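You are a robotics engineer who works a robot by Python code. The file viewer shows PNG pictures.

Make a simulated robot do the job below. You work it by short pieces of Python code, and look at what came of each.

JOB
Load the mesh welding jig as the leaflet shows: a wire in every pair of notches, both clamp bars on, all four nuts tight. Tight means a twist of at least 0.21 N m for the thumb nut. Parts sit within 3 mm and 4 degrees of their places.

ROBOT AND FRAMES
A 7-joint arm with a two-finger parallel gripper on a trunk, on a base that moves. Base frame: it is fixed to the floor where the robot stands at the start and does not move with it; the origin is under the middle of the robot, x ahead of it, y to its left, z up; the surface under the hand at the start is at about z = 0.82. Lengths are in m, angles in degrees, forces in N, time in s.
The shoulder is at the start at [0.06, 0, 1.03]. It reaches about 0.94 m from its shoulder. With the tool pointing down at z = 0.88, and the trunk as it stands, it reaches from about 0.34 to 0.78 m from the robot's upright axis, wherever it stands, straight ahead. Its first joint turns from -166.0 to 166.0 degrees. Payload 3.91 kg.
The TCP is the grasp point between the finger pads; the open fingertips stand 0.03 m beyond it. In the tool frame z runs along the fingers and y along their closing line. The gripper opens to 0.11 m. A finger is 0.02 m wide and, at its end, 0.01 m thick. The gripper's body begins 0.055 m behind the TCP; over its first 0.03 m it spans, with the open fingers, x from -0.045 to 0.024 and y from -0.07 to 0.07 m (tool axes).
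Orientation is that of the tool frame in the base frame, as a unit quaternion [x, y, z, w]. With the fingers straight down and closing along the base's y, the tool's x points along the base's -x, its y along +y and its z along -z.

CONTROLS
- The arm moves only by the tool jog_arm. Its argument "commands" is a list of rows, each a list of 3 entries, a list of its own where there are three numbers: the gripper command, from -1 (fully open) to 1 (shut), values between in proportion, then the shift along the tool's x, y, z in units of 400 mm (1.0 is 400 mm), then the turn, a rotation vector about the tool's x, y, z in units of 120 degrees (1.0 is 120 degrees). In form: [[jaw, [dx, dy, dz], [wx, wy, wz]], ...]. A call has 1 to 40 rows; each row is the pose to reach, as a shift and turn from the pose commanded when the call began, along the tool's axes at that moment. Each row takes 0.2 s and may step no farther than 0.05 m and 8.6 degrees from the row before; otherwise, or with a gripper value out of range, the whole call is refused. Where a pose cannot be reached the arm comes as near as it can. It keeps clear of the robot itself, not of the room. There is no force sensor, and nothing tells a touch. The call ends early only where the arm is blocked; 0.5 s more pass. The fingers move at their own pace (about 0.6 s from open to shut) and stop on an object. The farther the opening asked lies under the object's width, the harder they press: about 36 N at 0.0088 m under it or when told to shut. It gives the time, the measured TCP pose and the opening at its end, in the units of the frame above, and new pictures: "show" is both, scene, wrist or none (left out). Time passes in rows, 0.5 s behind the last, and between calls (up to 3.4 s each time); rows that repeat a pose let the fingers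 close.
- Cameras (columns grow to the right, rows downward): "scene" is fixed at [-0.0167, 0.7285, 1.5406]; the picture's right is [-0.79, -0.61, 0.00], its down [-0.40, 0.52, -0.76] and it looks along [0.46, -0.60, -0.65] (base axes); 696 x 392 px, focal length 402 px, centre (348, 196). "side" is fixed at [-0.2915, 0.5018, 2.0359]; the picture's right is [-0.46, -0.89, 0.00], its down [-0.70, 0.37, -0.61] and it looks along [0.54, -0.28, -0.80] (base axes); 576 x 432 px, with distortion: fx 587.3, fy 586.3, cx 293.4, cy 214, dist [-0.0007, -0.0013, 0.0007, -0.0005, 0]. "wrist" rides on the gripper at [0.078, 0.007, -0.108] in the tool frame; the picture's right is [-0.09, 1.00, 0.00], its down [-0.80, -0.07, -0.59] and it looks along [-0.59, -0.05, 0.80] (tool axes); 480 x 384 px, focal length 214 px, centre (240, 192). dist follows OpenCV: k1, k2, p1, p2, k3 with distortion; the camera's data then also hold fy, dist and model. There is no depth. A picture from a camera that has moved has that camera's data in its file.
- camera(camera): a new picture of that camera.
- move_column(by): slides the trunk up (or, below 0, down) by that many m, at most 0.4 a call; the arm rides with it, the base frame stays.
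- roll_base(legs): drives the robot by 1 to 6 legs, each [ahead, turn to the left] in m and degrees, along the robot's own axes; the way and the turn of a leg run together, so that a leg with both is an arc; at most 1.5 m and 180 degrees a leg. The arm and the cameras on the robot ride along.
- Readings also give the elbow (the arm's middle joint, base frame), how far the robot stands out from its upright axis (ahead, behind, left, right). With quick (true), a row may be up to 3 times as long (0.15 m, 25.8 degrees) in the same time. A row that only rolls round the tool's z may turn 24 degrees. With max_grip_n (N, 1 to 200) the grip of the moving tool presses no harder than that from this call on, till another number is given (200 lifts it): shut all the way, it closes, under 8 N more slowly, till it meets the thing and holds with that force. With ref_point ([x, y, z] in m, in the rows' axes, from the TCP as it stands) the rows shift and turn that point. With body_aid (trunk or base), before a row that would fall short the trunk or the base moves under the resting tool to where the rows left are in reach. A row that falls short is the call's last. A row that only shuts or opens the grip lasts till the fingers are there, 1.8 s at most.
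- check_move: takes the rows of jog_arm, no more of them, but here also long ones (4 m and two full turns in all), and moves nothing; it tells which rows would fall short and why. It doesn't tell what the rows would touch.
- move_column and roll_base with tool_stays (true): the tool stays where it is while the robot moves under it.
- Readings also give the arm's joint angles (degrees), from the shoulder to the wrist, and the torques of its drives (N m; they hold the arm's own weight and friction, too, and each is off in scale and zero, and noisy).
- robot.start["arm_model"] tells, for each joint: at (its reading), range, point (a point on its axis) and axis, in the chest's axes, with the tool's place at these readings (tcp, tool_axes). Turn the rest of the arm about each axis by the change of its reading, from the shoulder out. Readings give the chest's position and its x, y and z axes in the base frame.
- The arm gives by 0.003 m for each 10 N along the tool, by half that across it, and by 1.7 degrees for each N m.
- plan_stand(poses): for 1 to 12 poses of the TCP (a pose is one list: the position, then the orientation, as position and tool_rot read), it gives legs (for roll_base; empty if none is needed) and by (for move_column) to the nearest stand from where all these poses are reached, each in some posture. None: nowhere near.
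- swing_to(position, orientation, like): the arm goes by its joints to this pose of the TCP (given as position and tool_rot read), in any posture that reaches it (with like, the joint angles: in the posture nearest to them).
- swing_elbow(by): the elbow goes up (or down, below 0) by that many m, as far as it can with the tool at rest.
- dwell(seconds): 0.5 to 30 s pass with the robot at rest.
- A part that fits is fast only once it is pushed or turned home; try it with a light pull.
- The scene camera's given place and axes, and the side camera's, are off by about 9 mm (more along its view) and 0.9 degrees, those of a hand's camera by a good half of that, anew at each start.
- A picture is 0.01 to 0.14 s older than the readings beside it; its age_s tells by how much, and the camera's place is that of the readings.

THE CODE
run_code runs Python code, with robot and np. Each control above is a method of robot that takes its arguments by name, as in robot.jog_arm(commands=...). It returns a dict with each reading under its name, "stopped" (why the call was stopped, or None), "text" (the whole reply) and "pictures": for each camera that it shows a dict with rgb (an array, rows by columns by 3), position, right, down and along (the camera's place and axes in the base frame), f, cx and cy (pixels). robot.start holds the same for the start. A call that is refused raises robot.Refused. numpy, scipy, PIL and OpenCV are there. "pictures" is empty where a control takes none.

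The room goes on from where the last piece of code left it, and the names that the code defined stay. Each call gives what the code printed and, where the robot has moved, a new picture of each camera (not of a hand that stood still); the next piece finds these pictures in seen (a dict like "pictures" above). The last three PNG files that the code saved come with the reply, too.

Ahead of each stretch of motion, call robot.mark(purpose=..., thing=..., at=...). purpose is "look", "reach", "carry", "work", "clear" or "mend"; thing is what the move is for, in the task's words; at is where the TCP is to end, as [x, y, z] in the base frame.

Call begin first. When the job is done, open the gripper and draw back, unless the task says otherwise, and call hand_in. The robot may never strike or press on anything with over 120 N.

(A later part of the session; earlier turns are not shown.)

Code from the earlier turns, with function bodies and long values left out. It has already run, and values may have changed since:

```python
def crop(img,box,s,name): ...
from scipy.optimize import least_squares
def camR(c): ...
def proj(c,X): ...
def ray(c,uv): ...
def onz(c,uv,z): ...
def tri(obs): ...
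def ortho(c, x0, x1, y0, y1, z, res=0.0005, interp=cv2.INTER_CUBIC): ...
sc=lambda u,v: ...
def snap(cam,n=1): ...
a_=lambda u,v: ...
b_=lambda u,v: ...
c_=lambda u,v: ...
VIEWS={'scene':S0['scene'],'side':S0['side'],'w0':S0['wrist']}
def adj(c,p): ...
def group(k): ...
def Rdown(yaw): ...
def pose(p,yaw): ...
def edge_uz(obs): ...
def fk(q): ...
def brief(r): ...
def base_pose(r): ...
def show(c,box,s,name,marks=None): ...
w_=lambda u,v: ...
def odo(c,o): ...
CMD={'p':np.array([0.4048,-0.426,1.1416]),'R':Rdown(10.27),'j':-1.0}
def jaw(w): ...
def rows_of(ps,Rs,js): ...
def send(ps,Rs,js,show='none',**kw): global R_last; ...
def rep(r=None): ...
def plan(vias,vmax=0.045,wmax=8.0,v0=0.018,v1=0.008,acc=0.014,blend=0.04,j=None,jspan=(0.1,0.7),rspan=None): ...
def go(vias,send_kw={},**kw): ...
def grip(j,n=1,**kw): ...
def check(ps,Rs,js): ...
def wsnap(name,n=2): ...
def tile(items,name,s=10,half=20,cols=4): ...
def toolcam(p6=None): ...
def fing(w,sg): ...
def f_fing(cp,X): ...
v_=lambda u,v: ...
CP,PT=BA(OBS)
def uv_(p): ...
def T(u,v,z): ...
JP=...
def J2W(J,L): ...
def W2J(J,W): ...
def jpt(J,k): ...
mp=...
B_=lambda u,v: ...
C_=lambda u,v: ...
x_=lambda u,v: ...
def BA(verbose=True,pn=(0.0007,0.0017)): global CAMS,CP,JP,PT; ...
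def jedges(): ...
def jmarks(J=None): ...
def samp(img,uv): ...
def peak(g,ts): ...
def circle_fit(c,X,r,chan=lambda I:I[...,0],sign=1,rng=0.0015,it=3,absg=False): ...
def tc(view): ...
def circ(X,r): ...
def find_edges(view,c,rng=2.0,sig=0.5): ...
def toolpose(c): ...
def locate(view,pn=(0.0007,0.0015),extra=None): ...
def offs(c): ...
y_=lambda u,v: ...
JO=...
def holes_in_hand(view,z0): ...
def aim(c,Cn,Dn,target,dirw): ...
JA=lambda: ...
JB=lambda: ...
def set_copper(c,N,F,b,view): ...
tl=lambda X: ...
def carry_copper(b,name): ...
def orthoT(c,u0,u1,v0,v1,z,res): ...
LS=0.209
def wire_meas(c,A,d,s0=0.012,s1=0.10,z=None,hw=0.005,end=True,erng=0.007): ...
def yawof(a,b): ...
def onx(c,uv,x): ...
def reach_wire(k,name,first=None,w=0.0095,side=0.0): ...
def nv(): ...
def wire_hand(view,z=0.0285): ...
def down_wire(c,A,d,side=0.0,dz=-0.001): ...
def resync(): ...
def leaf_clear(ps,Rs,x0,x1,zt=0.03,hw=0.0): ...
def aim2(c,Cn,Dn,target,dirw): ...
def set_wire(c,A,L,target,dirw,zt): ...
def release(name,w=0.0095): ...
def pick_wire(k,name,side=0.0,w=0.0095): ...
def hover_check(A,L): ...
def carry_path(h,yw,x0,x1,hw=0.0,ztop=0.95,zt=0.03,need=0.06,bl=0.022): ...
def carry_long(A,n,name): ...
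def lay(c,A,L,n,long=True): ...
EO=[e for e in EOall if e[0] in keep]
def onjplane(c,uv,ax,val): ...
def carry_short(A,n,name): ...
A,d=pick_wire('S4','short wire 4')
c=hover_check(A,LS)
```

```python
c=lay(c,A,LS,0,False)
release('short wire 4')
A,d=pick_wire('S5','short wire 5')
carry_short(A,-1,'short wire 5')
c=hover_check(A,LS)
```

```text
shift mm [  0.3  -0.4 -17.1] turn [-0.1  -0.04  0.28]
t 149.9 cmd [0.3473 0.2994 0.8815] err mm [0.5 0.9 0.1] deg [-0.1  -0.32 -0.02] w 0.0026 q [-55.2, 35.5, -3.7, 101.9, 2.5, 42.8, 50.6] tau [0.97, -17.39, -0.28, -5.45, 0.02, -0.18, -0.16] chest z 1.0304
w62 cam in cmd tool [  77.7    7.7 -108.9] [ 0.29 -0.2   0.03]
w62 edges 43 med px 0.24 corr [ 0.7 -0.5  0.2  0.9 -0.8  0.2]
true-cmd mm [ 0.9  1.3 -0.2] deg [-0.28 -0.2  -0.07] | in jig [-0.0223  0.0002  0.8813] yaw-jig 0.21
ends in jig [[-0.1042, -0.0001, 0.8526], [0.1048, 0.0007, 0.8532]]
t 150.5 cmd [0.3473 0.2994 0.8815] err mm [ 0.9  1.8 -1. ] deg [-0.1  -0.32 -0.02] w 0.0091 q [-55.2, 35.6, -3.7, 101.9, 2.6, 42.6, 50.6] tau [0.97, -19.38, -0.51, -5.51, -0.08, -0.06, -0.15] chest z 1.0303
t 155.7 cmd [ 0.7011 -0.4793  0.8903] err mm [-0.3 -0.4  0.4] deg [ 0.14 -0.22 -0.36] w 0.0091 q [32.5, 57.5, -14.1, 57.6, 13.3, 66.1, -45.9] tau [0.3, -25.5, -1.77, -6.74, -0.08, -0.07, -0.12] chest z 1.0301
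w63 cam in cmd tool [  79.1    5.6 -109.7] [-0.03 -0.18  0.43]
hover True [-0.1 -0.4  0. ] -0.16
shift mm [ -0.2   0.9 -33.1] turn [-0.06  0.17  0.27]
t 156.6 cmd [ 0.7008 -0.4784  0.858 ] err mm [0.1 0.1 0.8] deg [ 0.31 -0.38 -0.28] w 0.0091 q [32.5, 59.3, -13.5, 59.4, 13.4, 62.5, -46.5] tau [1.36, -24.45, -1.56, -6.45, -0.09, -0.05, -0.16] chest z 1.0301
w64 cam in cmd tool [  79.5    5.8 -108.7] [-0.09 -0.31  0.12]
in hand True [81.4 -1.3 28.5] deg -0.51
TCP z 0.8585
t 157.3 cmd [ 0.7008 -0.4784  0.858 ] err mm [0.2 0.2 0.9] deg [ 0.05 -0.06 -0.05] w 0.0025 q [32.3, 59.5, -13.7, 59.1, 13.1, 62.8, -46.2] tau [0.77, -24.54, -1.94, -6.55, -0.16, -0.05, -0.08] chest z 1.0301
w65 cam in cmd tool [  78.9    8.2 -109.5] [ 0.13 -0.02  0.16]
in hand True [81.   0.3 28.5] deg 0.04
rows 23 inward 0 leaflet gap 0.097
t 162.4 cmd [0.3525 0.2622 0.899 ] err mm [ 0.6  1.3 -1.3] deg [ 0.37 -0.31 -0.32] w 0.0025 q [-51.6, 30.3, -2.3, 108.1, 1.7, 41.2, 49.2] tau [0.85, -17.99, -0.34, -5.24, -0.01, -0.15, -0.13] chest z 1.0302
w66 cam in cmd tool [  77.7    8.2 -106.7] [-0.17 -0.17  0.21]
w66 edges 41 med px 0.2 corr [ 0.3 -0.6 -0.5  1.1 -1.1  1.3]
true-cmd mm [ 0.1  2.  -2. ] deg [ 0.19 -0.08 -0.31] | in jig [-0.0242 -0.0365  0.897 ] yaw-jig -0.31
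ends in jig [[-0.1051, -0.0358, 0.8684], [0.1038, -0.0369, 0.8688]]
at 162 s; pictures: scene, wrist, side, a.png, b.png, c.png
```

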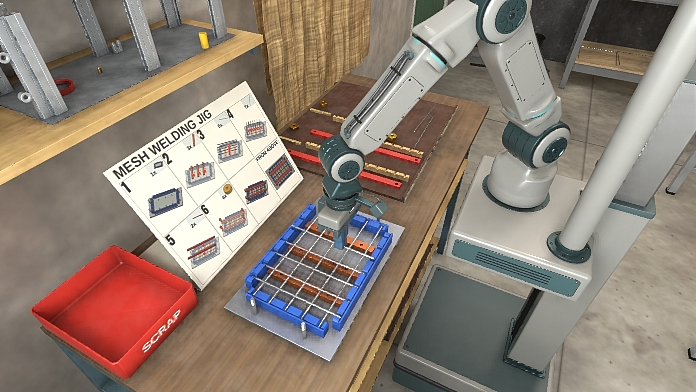

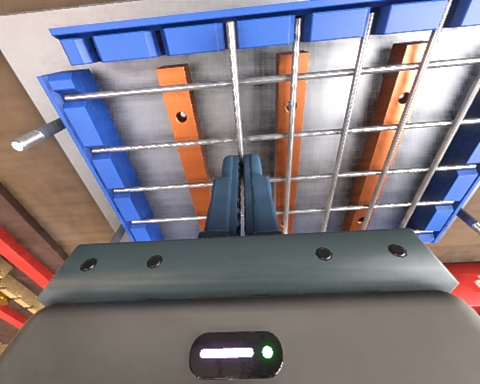

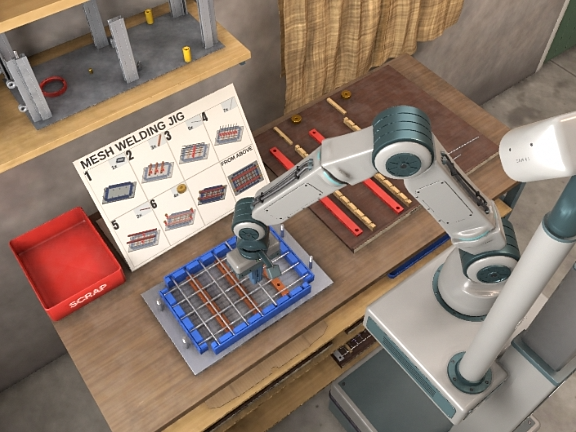

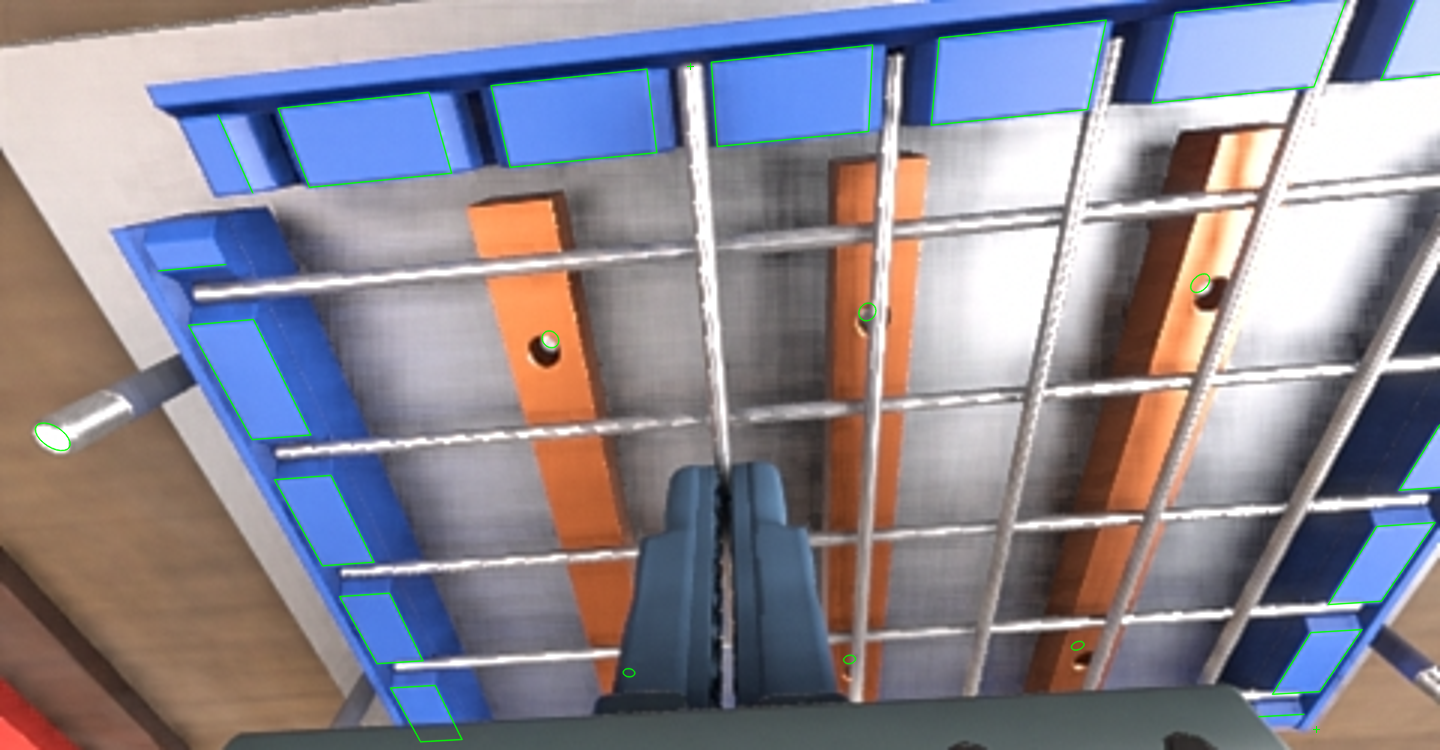

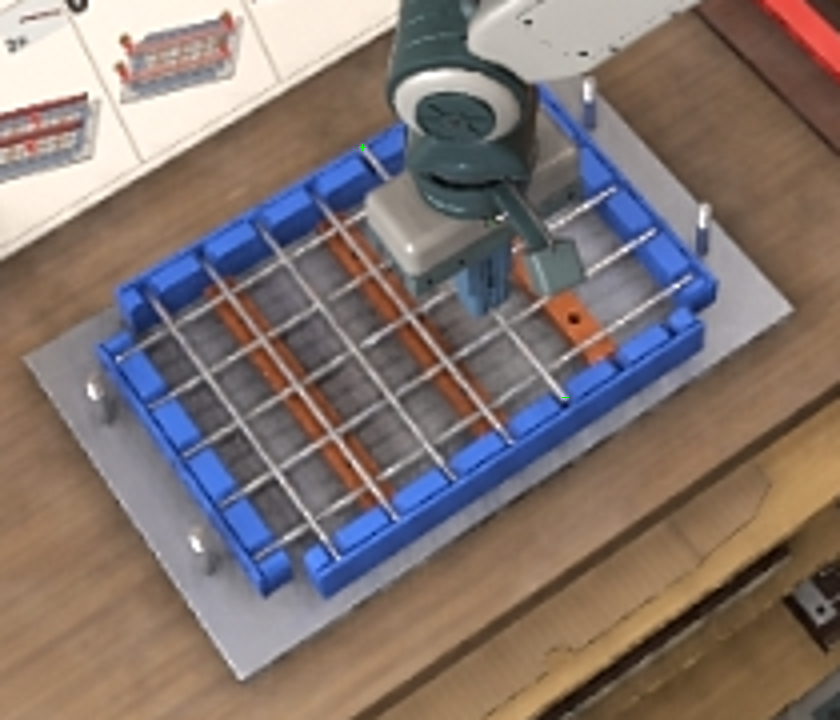

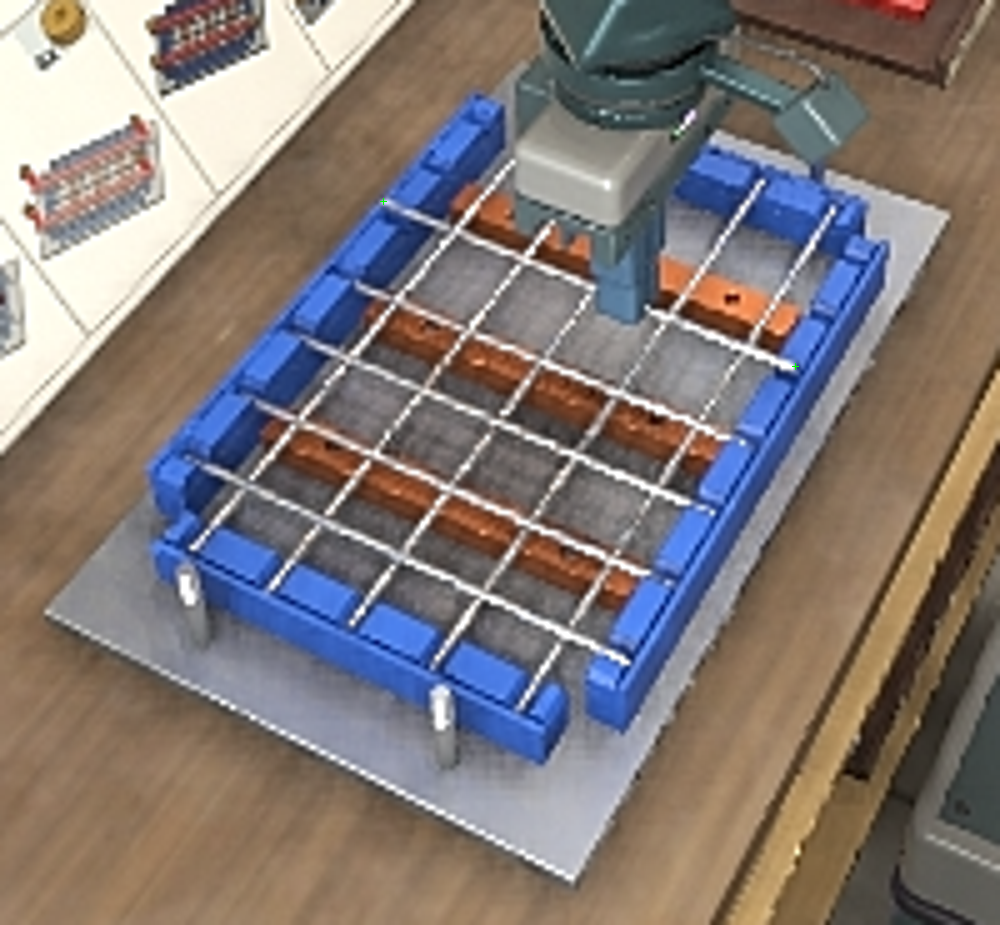

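```python
JO.append(('w66',mp['s2'],np.array([52,437])/3,.4))
c=lay(c,A,LS,-1,False)
release('short wire 5')
A,d=pick_wire('S6','short wire 6')
carry_short(A,-2,'short wire 6')
c=hover_check(A,LS)
```

```text
shift mm [  1.   -1.6 -16. ] turn [-0.19  0.08  0.31]
t 163.4 cmd [0.3535 0.2607 0.882 ] err mm [ 0.1  2.3 -0.7] deg [-0.27 -0.12 -0.04] w 0.0025 q [-51.6, 32.1, -2.3, 108.2, 1.4, 40.1, 48.8] tau [1.14, -17.5, -0.02, -4.88, 0.0, -0.15, -0.17] chest z 1.0303
w67 cam in cmd tool [  78.7    9.9 -107.8] [ 0.47 -0.1   0.1 ]
w67 edges 37 med px 0.24 corr [-0.3  0.2 -0.4  0.1  0.3  0.2]
true-cmd mm [-0.3  2.  -0.3] deg [-0.43 -0.18 -0.1 ] | in jig [-0.0238 -0.0381  0.8816] yaw-jig 0.2
ends in jig [[-0.1049, -0.0385, 0.8531], [0.1041, -0.0378, 0.8531]]
t 163.9 cmd [0.3535 0.2607 0.882 ] err mm [0.5 1.6 0.4] deg [-0.27 -0.12 -0.04] w 0.0089 q [-51.4, 32.1, -2.2, 108.3, 1.4, 40.1, 48.7] tau [0.36, -17.41, -0.5, -5.47, -0.11, -0.12, -0.05] chest z 1.0302
t 168.1 cmd [ 0.4954 -0.3806  0.8903] err mm [-0.7 -1.5 -2.3] deg [ 0.17 -0.15  0.01] w 0.0089 q [12.9, 31.2, -34.4, 116.5, 27.6, 40.2, 27.8] tau [0.66, -15.41, -2.76, -4.75, -0.03, -0.06, -0.15] chest z 1.0305
w68 cam in cmd tool [  73.6    4.  -108.2] [-0.32  0.33 -0.03]
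hover True [ 0.2 -3.1  0. ] 0.12
shift mm [  1.8   1.6 -30.9] turn [-0.36  0.27  0.09]
t 168.9 cmd [ 0.4972 -0.379   0.858 ] err mm [-0.2 -0.6  0.6] deg [ 0.36 -0.27 -0.08] w 0.009 q [14.3, 34.7, -31.9, 116.8, 30.1, 36.7, 26.4] tau [1.69, -14.17, -3.09, -2.95, -0.37, 0.12, -0.17] chest z 1.031
w69 cam in cmd tool [  77.9    4.9 -108.4] [-0.13  0.41  0.04]
in hand True [80.3 -1.6 28.5] deg -0.04
TCP z 0.8578
t 169.4 cmd [ 0.4972 -0.379   0.858 ] err mm [-1.2 -1.7  1.6] deg [ 0.36 -0.27 -0.08] w 0.0023 q [14.4, 34.6, -31.9, 116.9, 30.1, 36.7, 26.3] tau [0.88, -13.63, -2.18, -3.92, 0.09, -0.32, -0.12] chest z 1.0309
w70 cam in cmd tool [  76.5    4.8 -110.2] [-0.16  0.34  0.05]
in hand True [80.4 -0.1 28.5] deg 0.01
rows 19 inward 0 leaflet gap 0.125
t 173.7 cmd [0.3583 0.2246 0.899 ] err mm [0.7 1.  1.7] deg [-0.09 -0.24 -0.21] w 0.0023 q [-49.2, 26.7, -2.9, 114.0, 1.8, 39.2, 46.0] tau [0.52, -16.61, -0.54, -5.21, -0.06, 0.04, -0.08] chest z 1.0294
w71 cam in cmd tool [  79.1    6.5 -109.9] [ 0.16 -0.17  0.26]
w71 edges 32 med px 0.14 corr [ 0.8 -0.3  0.5  2.   0.3 -0.1]
true-cmd mm [-0.2  0.1  0.6] deg [-0.13 -0.08 -0.24] | in jig [-0.0253 -0.0764  0.8996] yaw-jig -0.24
ends in jig [[-0.1057, -0.0759, 0.871], [0.1033, -0.0768, 0.8712]]
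at 174 s; pictures: scene, wrist, side, a.png, b.png, c.png
```

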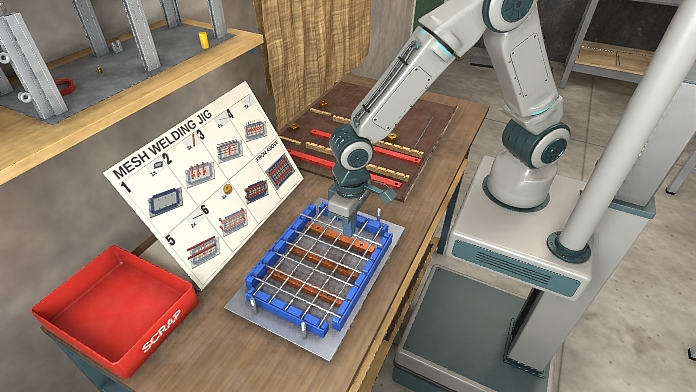

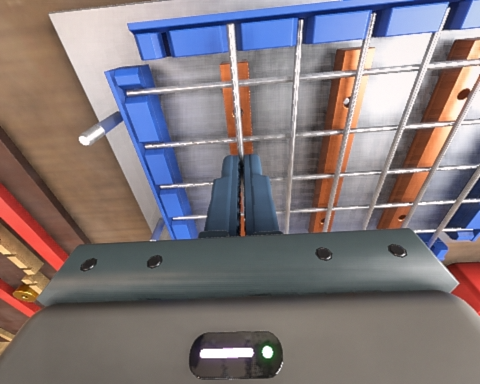

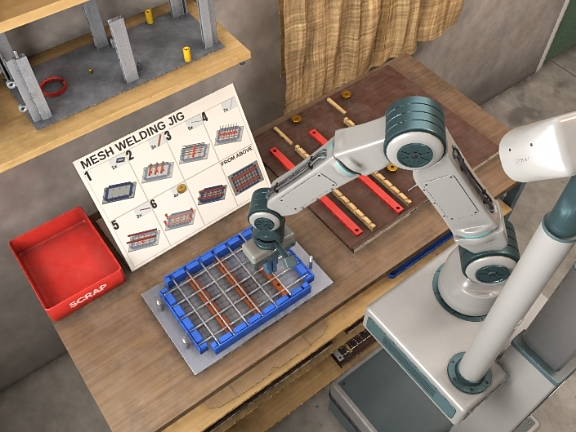

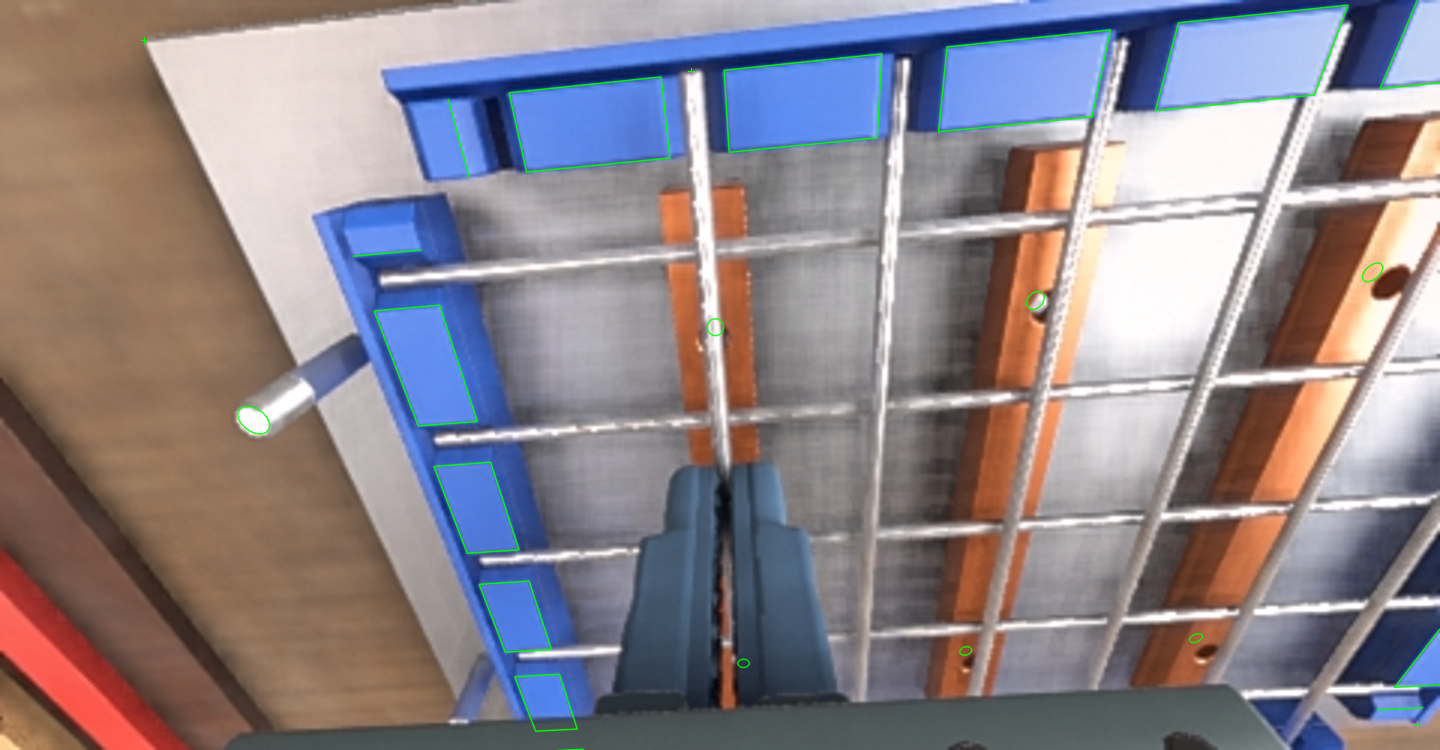

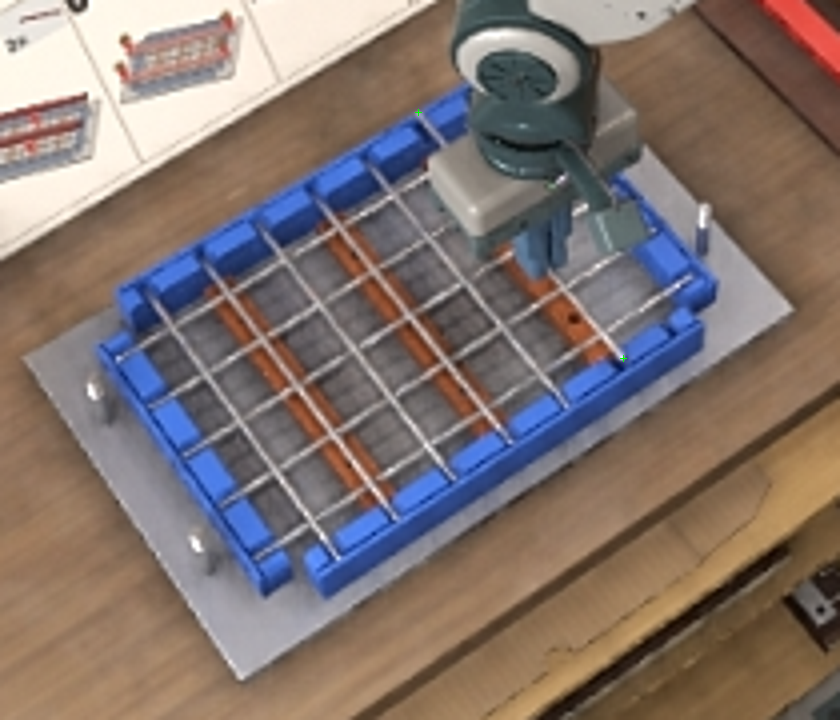

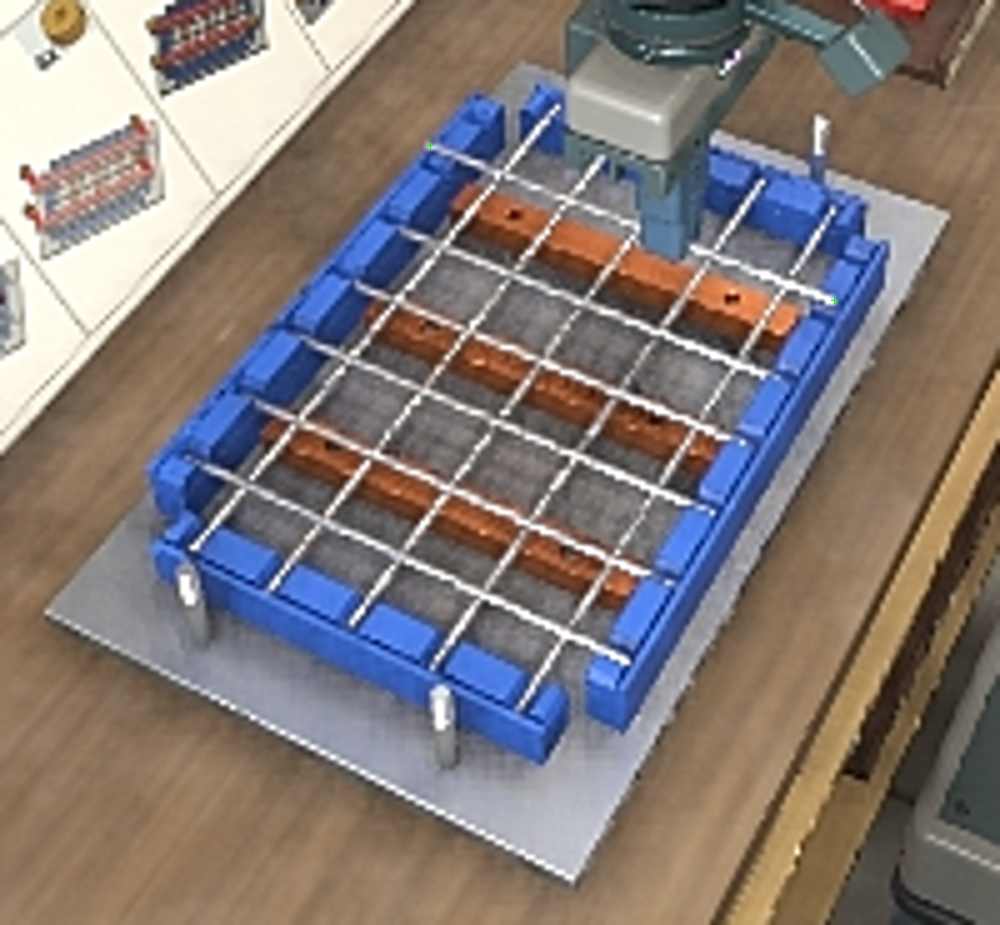

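```python
JO.append(('w71',mp['s2'],np.array([253,420])/3,.4))
c=lay(c,A,LS,-2,False)
release('short wire 6')
A,d=pick_wire('S7','short wire 7')
carry_short(A,-3,'short wire 7')
c=hover_check(A,LS)
```

```text
shift mm [  1.2   0.3 -18.6] turn [0.13 0.08 0.24]
t 174.8 cmd [0.3595 0.2249 0.8807] err mm [1.4 1.5 1.4] deg [ 0.2   0.18 -0.09] w 0.0023 q [-48.3, 28.9, -2.3, 114.3, 2.4, 36.7, 44.7] tau [1.17, -15.62, 0.1, -4.43, -0.08, -0.27, -0.15] chest z 1.0295
w72 cam in cmd tool [  77.6    5.1 -110.1] [-0.09  0.15 -0.  ]
w72 edges 26 med px 0.23 corr [ 1.8 -0.3  0.2  1.4 -2.5  0.4]
true-cmd mm [0.6 0.3 0.7] deg [-0.05  0.23 -0.1 ] | in jig [-0.0233 -0.0763  0.8814] yaw-jig 0.13
ends in jig [[-0.1039, -0.0762, 0.8533], [0.1051, -0.0757, 0.8522]]
t 175.5 cmd [0.3595 0.2249 0.8807] err mm [ 0.5 -0.4 -0.2] deg [ 0.19  0.3  -0.09] w 0.0088 q [-48.2, 29.0, -2.2, 114.3, 2.4, 36.7, 44.7] tau [0.41, -17.02, -0.65, -4.82, -0.16, -0.13, -0.07] chest z 1.0294
t 179.2 cmd [ 0.4536 -0.2957  0.8903] err mm [-0.6  1.3 -1.2] deg [ 0.27 -0.22  0.12] w 0.0088 q [2.7, 22.2, -33.9, 130.6, 23.7, 32.8, 33.6] tau [0.85, -12.56, -1.82, -4.01, -0.05, -0.12, -0.11] chest z 1.0294
w73 cam in cmd tool [  77.     4.1 -107.9] [-0.23  0.28 -0.1 ]
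hover True [-1.1 -1.8  0. ] 0.1
shift mm [  0.7  -0.3 -30.7] turn [-0.32  0.16  0.  ]
t 180.1 cmd [ 0.4543 -0.296   0.858 ] err mm [ 1.  -0.4  1.5] deg [ 0.3  -0.    0.04] w 0.0088 q [5.8, 26.6, -30.2, 130.8, 27.8, 28.7, 30.3] tau [1.1, -11.4, -1.47, -2.51, -0.03, 0.05, -0.17] chest z 1.0295
w74 cam in cmd tool [  76.3    6.  -109.3] [-0.09  0.33  0.07]
in hand True [82.3 -1.5 28.5] deg -0.0
TCP z 0.8588
t 180.7 cmd [ 0.4543 -0.296   0.858 ] err mm [ 0.9 -0.5  1.5] deg [ 0.23 -0.09  0.04] w 0.0024 q [5.9, 26.6, -30.1, 130.9, 27.9, 28.6, 30.2] tau [0.83, -11.49, -1.85, -3.39, -0.08, -0.11, -0.11] chest z 1.0294
w75 cam in cmd tool [  76.1    5.8 -109.3] [-0.17  0.36  0.11]
in hand True [82.3 -0.1 28.5] deg -0.05
rows 18 inward 0 leaflet gap 0.125
t 184.7 cmd [0.3666 0.1875 0.899 ] err mm [-1.6  0.6  1. ] deg [ 0.01 -0.11 -0.21] w 0.0024 q [-47.0, 23.9, -4.5, 119.3, 3.0, 36.6, 41.2] tau [0.93, -15.3, -0.31, -4.73, 0.0, -0.1, -0.12] chest z 1.0297
w76 cam in cmd tool [  80.2    5.5 -109.4] [ 0.08 -0.11  0.2 ]
w76 edges 15 med px 0.2 corr [-0.6  0.2  0.6  0.1 -1.   2.5]
true-cmd mm [-0.5 -2.5  0.4] deg [-0.02 -0.11 -0.35] | in jig [-0.0242 -0.1169  0.8994] yaw-jig -0.35
ends in jig [[-0.1064, -0.1162, 0.8707], [0.1026, -0.1175, 0.8711]]
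at 185 s; pictures: scene, wrist, side, a.png, b.png, c.png
```

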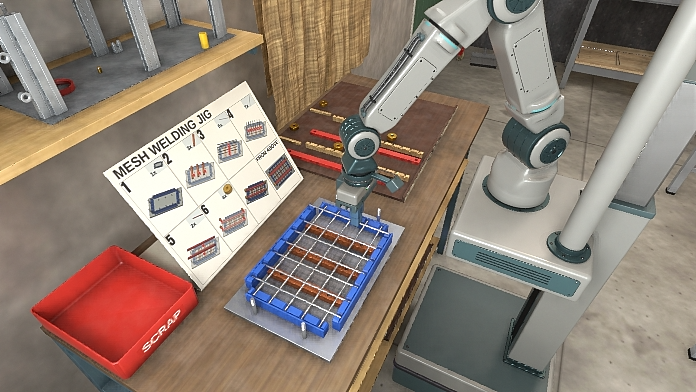

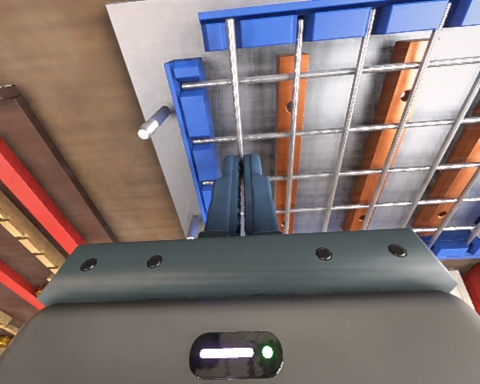

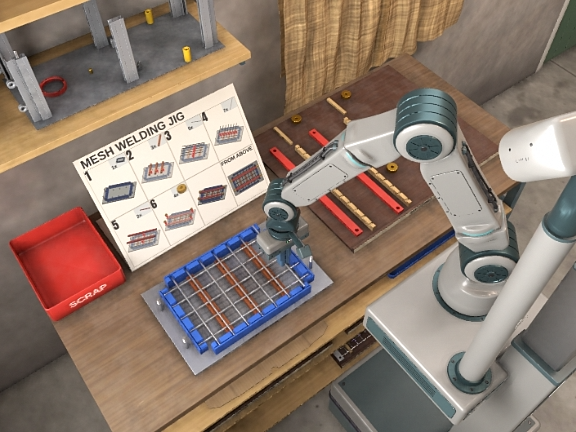

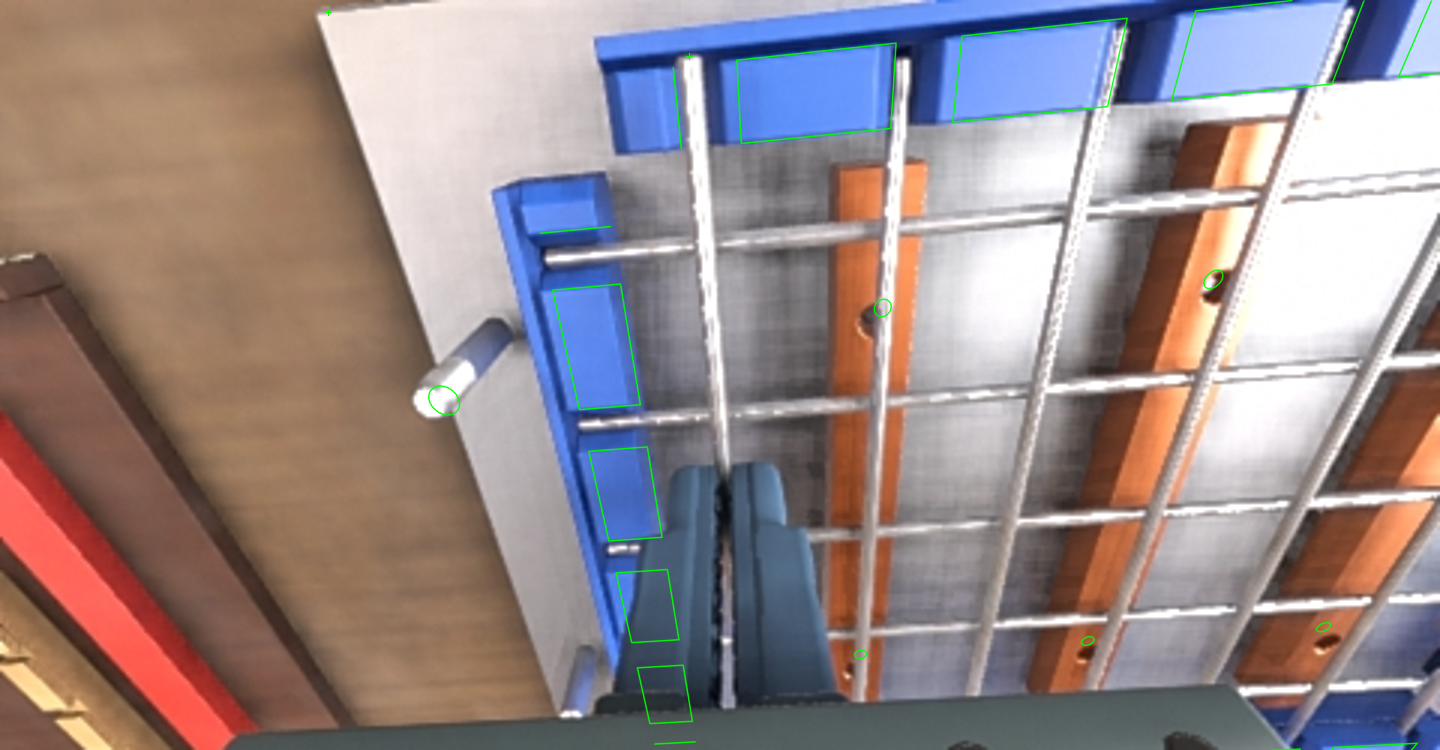

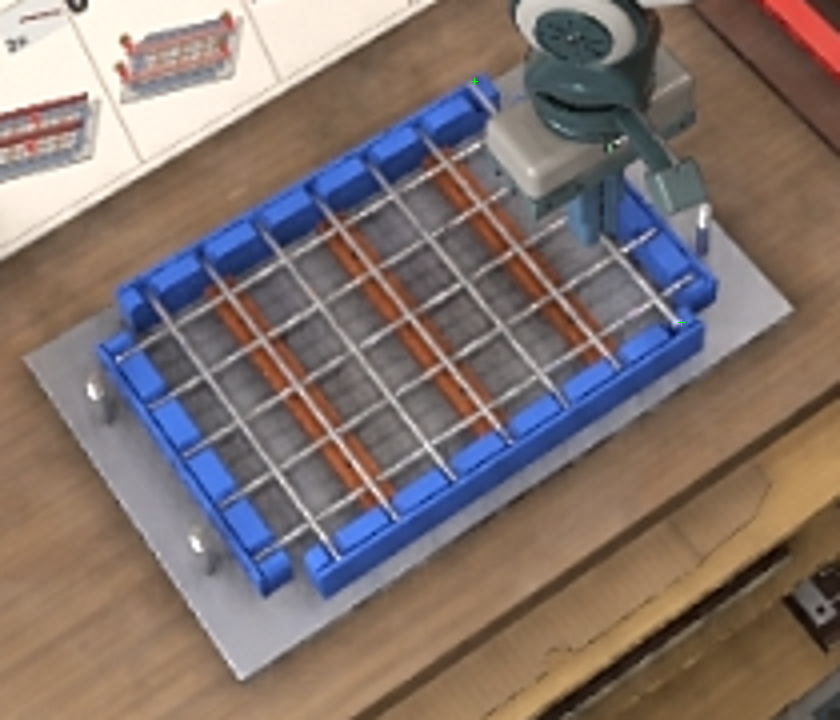

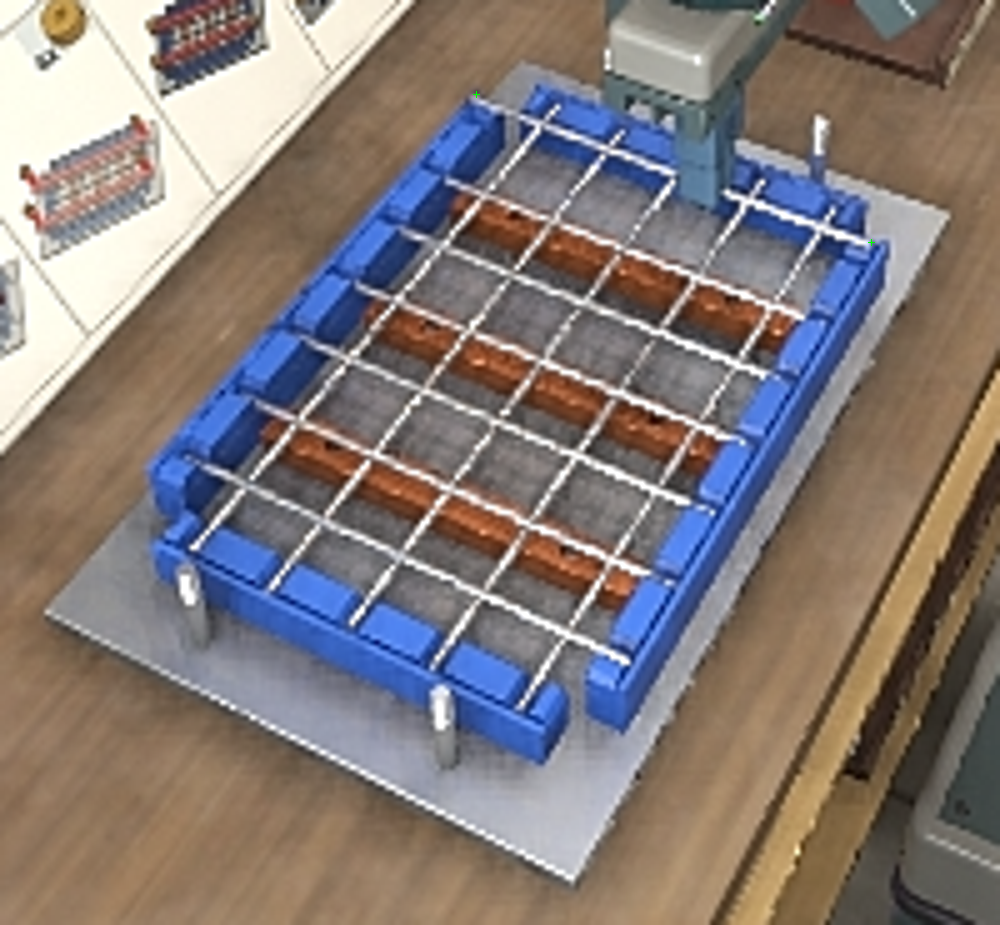

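```python
def locate(view,pn=(0.0012,0.0015),extra=None):
    best=None
    for st in ((0,0),(2.2,0),(-2.2,0),(0,2.2),(0,-2.2)):
        p=np.array([st[0]/1000,st[1]/1000,0,0,0,0]); c=adj(VIEWS[view],CP['wrist']+p); s=None
        for rng in (3.0,2.0):
            E=find_edges(view,c,rng)
            if len(E)<3: s=None; break
            A=J2W(JP,[jpt(JP,e[1]) for e in E]); B=J2W(JP,[jpt(JP,e[2]) for e in E]); ii=np.concatenate([[i]*len(e[3]) for i,e in enumerate(E)]); uv=np.concatenate([e[3] for e in E])
            def res(p):
                cc=adj(VIEWS[view],CP['wrist']+p); a=proj(cc,A)[ii]; b=proj(cc,B)[ii]; d=b-a; d/=np.linalg.norm(d,axis=1,keepdims=True)
                r=[(d[:,0]*(uv-a)[:,1]-d[:,1]*(uv-a)[:,0])/0.5,p/np.repeat(pn,3)]
                for X,u,sg in (extra or []): r.append((proj(cc,X)-u)/sg)
                return np.concatenate(r)
            s=least_squares(res,p,loss='cauchy',x_scale=1e-3); p=s.x; c=adj(VIEWS[view],CP['wrist']+p)
        if s is None: continue
        sc=(np.abs(s.fun[:len(uv)])<1).sum()
        if best is None or sc>best[0]: best=(sc,c,E,p,s)
    if best is None: print('no edges'); return adj(VIEWS[view],CP['wrist']),[]
    sc,c,E,p,s=best
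    print(view,'edges',len(E),'inliers',sc,'med px',round(float(np.median(np.abs(s.fun))*0.5),2),'corr',(p*1000).round(1))
    return c,E
EO=[e for e in EO if e[0]!='w76']
c,E=locate('w76'); offs(c); EO+=E
show(c,(0,0,480,250),3,'a.png',jmarks())
```

```text
w76 edges 24 inliers 84 med px 0.17 corr [ 1.8 -0.1  0.7 -0.   0.8  2.3]
true-cmd mm [-0.9  0.2  0.1] deg [ 0.06 -0.11 -0.27] | in jig [-0.0242 -0.1142  0.8991] yaw-jig -0.27
at 185 s; pictures: a.png
```

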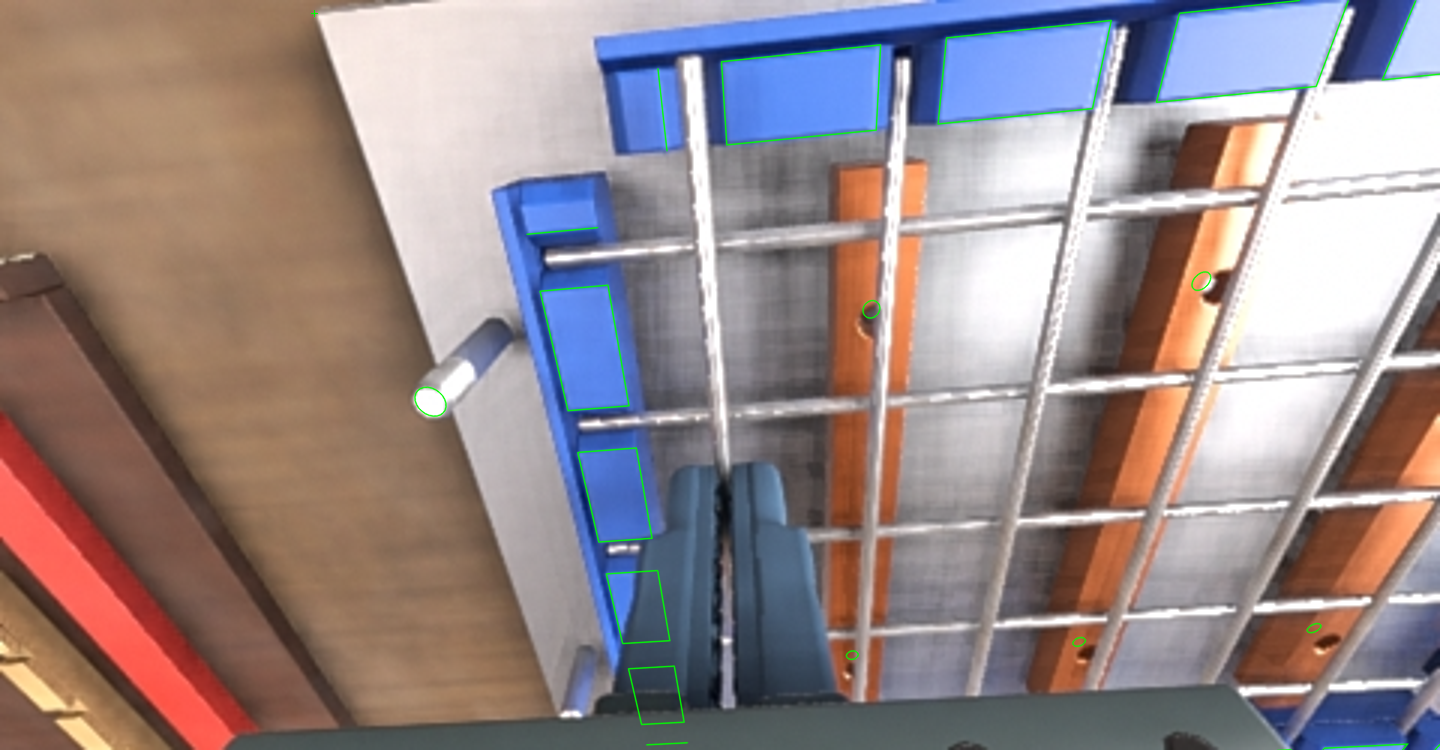

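```python
JO.append(('w76',mp['s2'],np.array([430,402])/3,.4))
c=lay(c,A,LS,-3,False)
release('short wire 7')
for k in ('R1','R2'): print(k,PT[k+'n'],PT[k+'f'],np.linalg.norm(PT[k+'n']-PT[k+'f']),yawof(PT[k+'n'],PT[k+'f']))
def reach_red(k,name):
    d=PT[k+'f']-PT[k+'n']; d/=np.linalg.norm(d); g=PT[k+'n']+JP['sb']*d
    robot.mark(purpose='reach',thing=name,at=[g[0],g[1],0.86])
    h=np.array([g[0],g[1],0.897])
    go([(np.r_[CMD['p'][:2],0.95],CMD['R'],0.035),(h+[0,0,0.05],Rdown(yawof([0,0],d)),0.04),(h,None)],j=jaw(0.031),jspan=(0.3,1))
reach_red('R1','clamp bar 1')
v=nv(); c=wsnap(v,2); show(c,(0,0,480,250),4,'a.png',PT)
sd=adj(snap('side',2),CP['side']); sc_=adj(snap('scene',2),CP['scene'])
show(sd,(135,205,345,385),6,'b.png'); show(sc_,(215,185,415,370),6,'c.png')
```

```text
shift mm [  2.    0.2 -18.1] turn [-0.06  0.11  0.27]
t 185.7 cmd [0.3686 0.1877 0.8809] err mm [-1.1  0.6  0.8] deg [ 0.18 -0.22 -0.24] w 0.0024 q [-46.5, 26.2, -4.1, 119.5, 3.2, 34.2, 40.5] tau [0.11, -15.07, -0.62, -5.08, -0.15, -0.01, -0.09] chest z 1.0297
w77 cam in cmd tool [  80.     6.  -107.9] [-0.05 -0.11  0.17]
w77 edges 22 inliers 74 med px 0.21 corr [ 1.2  0.2 -0.9 -0.1  1.2  2. ]
true-cmd mm [-1.4  0.4  0.1] deg [ 0.19 -0.1  -0.22] | in jig [-0.0226 -0.114   0.8811] yaw-jig 0.05
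ends in jig [[-0.1049, -0.1138, 0.8525], [0.1041, -0.1137, 0.8526]]
t 186.3 cmd [0.3686 0.1877 0.8809] err mm [-1.2  1.   0.7] deg [ 0.08 -0.34 -0.24] w 0.0086 q [-46.7, 26.3, -4.2, 119.5, 3.2, 34.2, 40.7] tau [0.91, -15.57, -0.58, -4.7, -0.1, -0.11, -0.14] chest z 1.0297
R1 [ 0.3841 -0.0267  0.8365] [0.7207 0.0377 0.8365] 0.3427486743171441 10.835569992449775
R2 [ 0.3965 -0.157   0.8365] [ 0.7327 -0.0927  0.8365] 0.34223442085045236 10.823782224448976
t 188.8 cmd [0.5519 0.0054 0.897 ] err mm [ 0.7 -1.7  1.1] deg [-0.09 -0.24  0.07] w 0.0312 q [-17.1, 28.9, -8.9, 111.1, 6.4, 40.4, 3.8] tau [0.42, -17.1, -0.93, -5.27, -0.19, -0.12, -0.04] chest z 1.0297
w78 cam in cmd tool [  78.8    6.5 -109.5] [ 0.22 -0.04 -0.04]
at 189 s; pictures: scene, wrist, side, a.png, b.png, c.png
```

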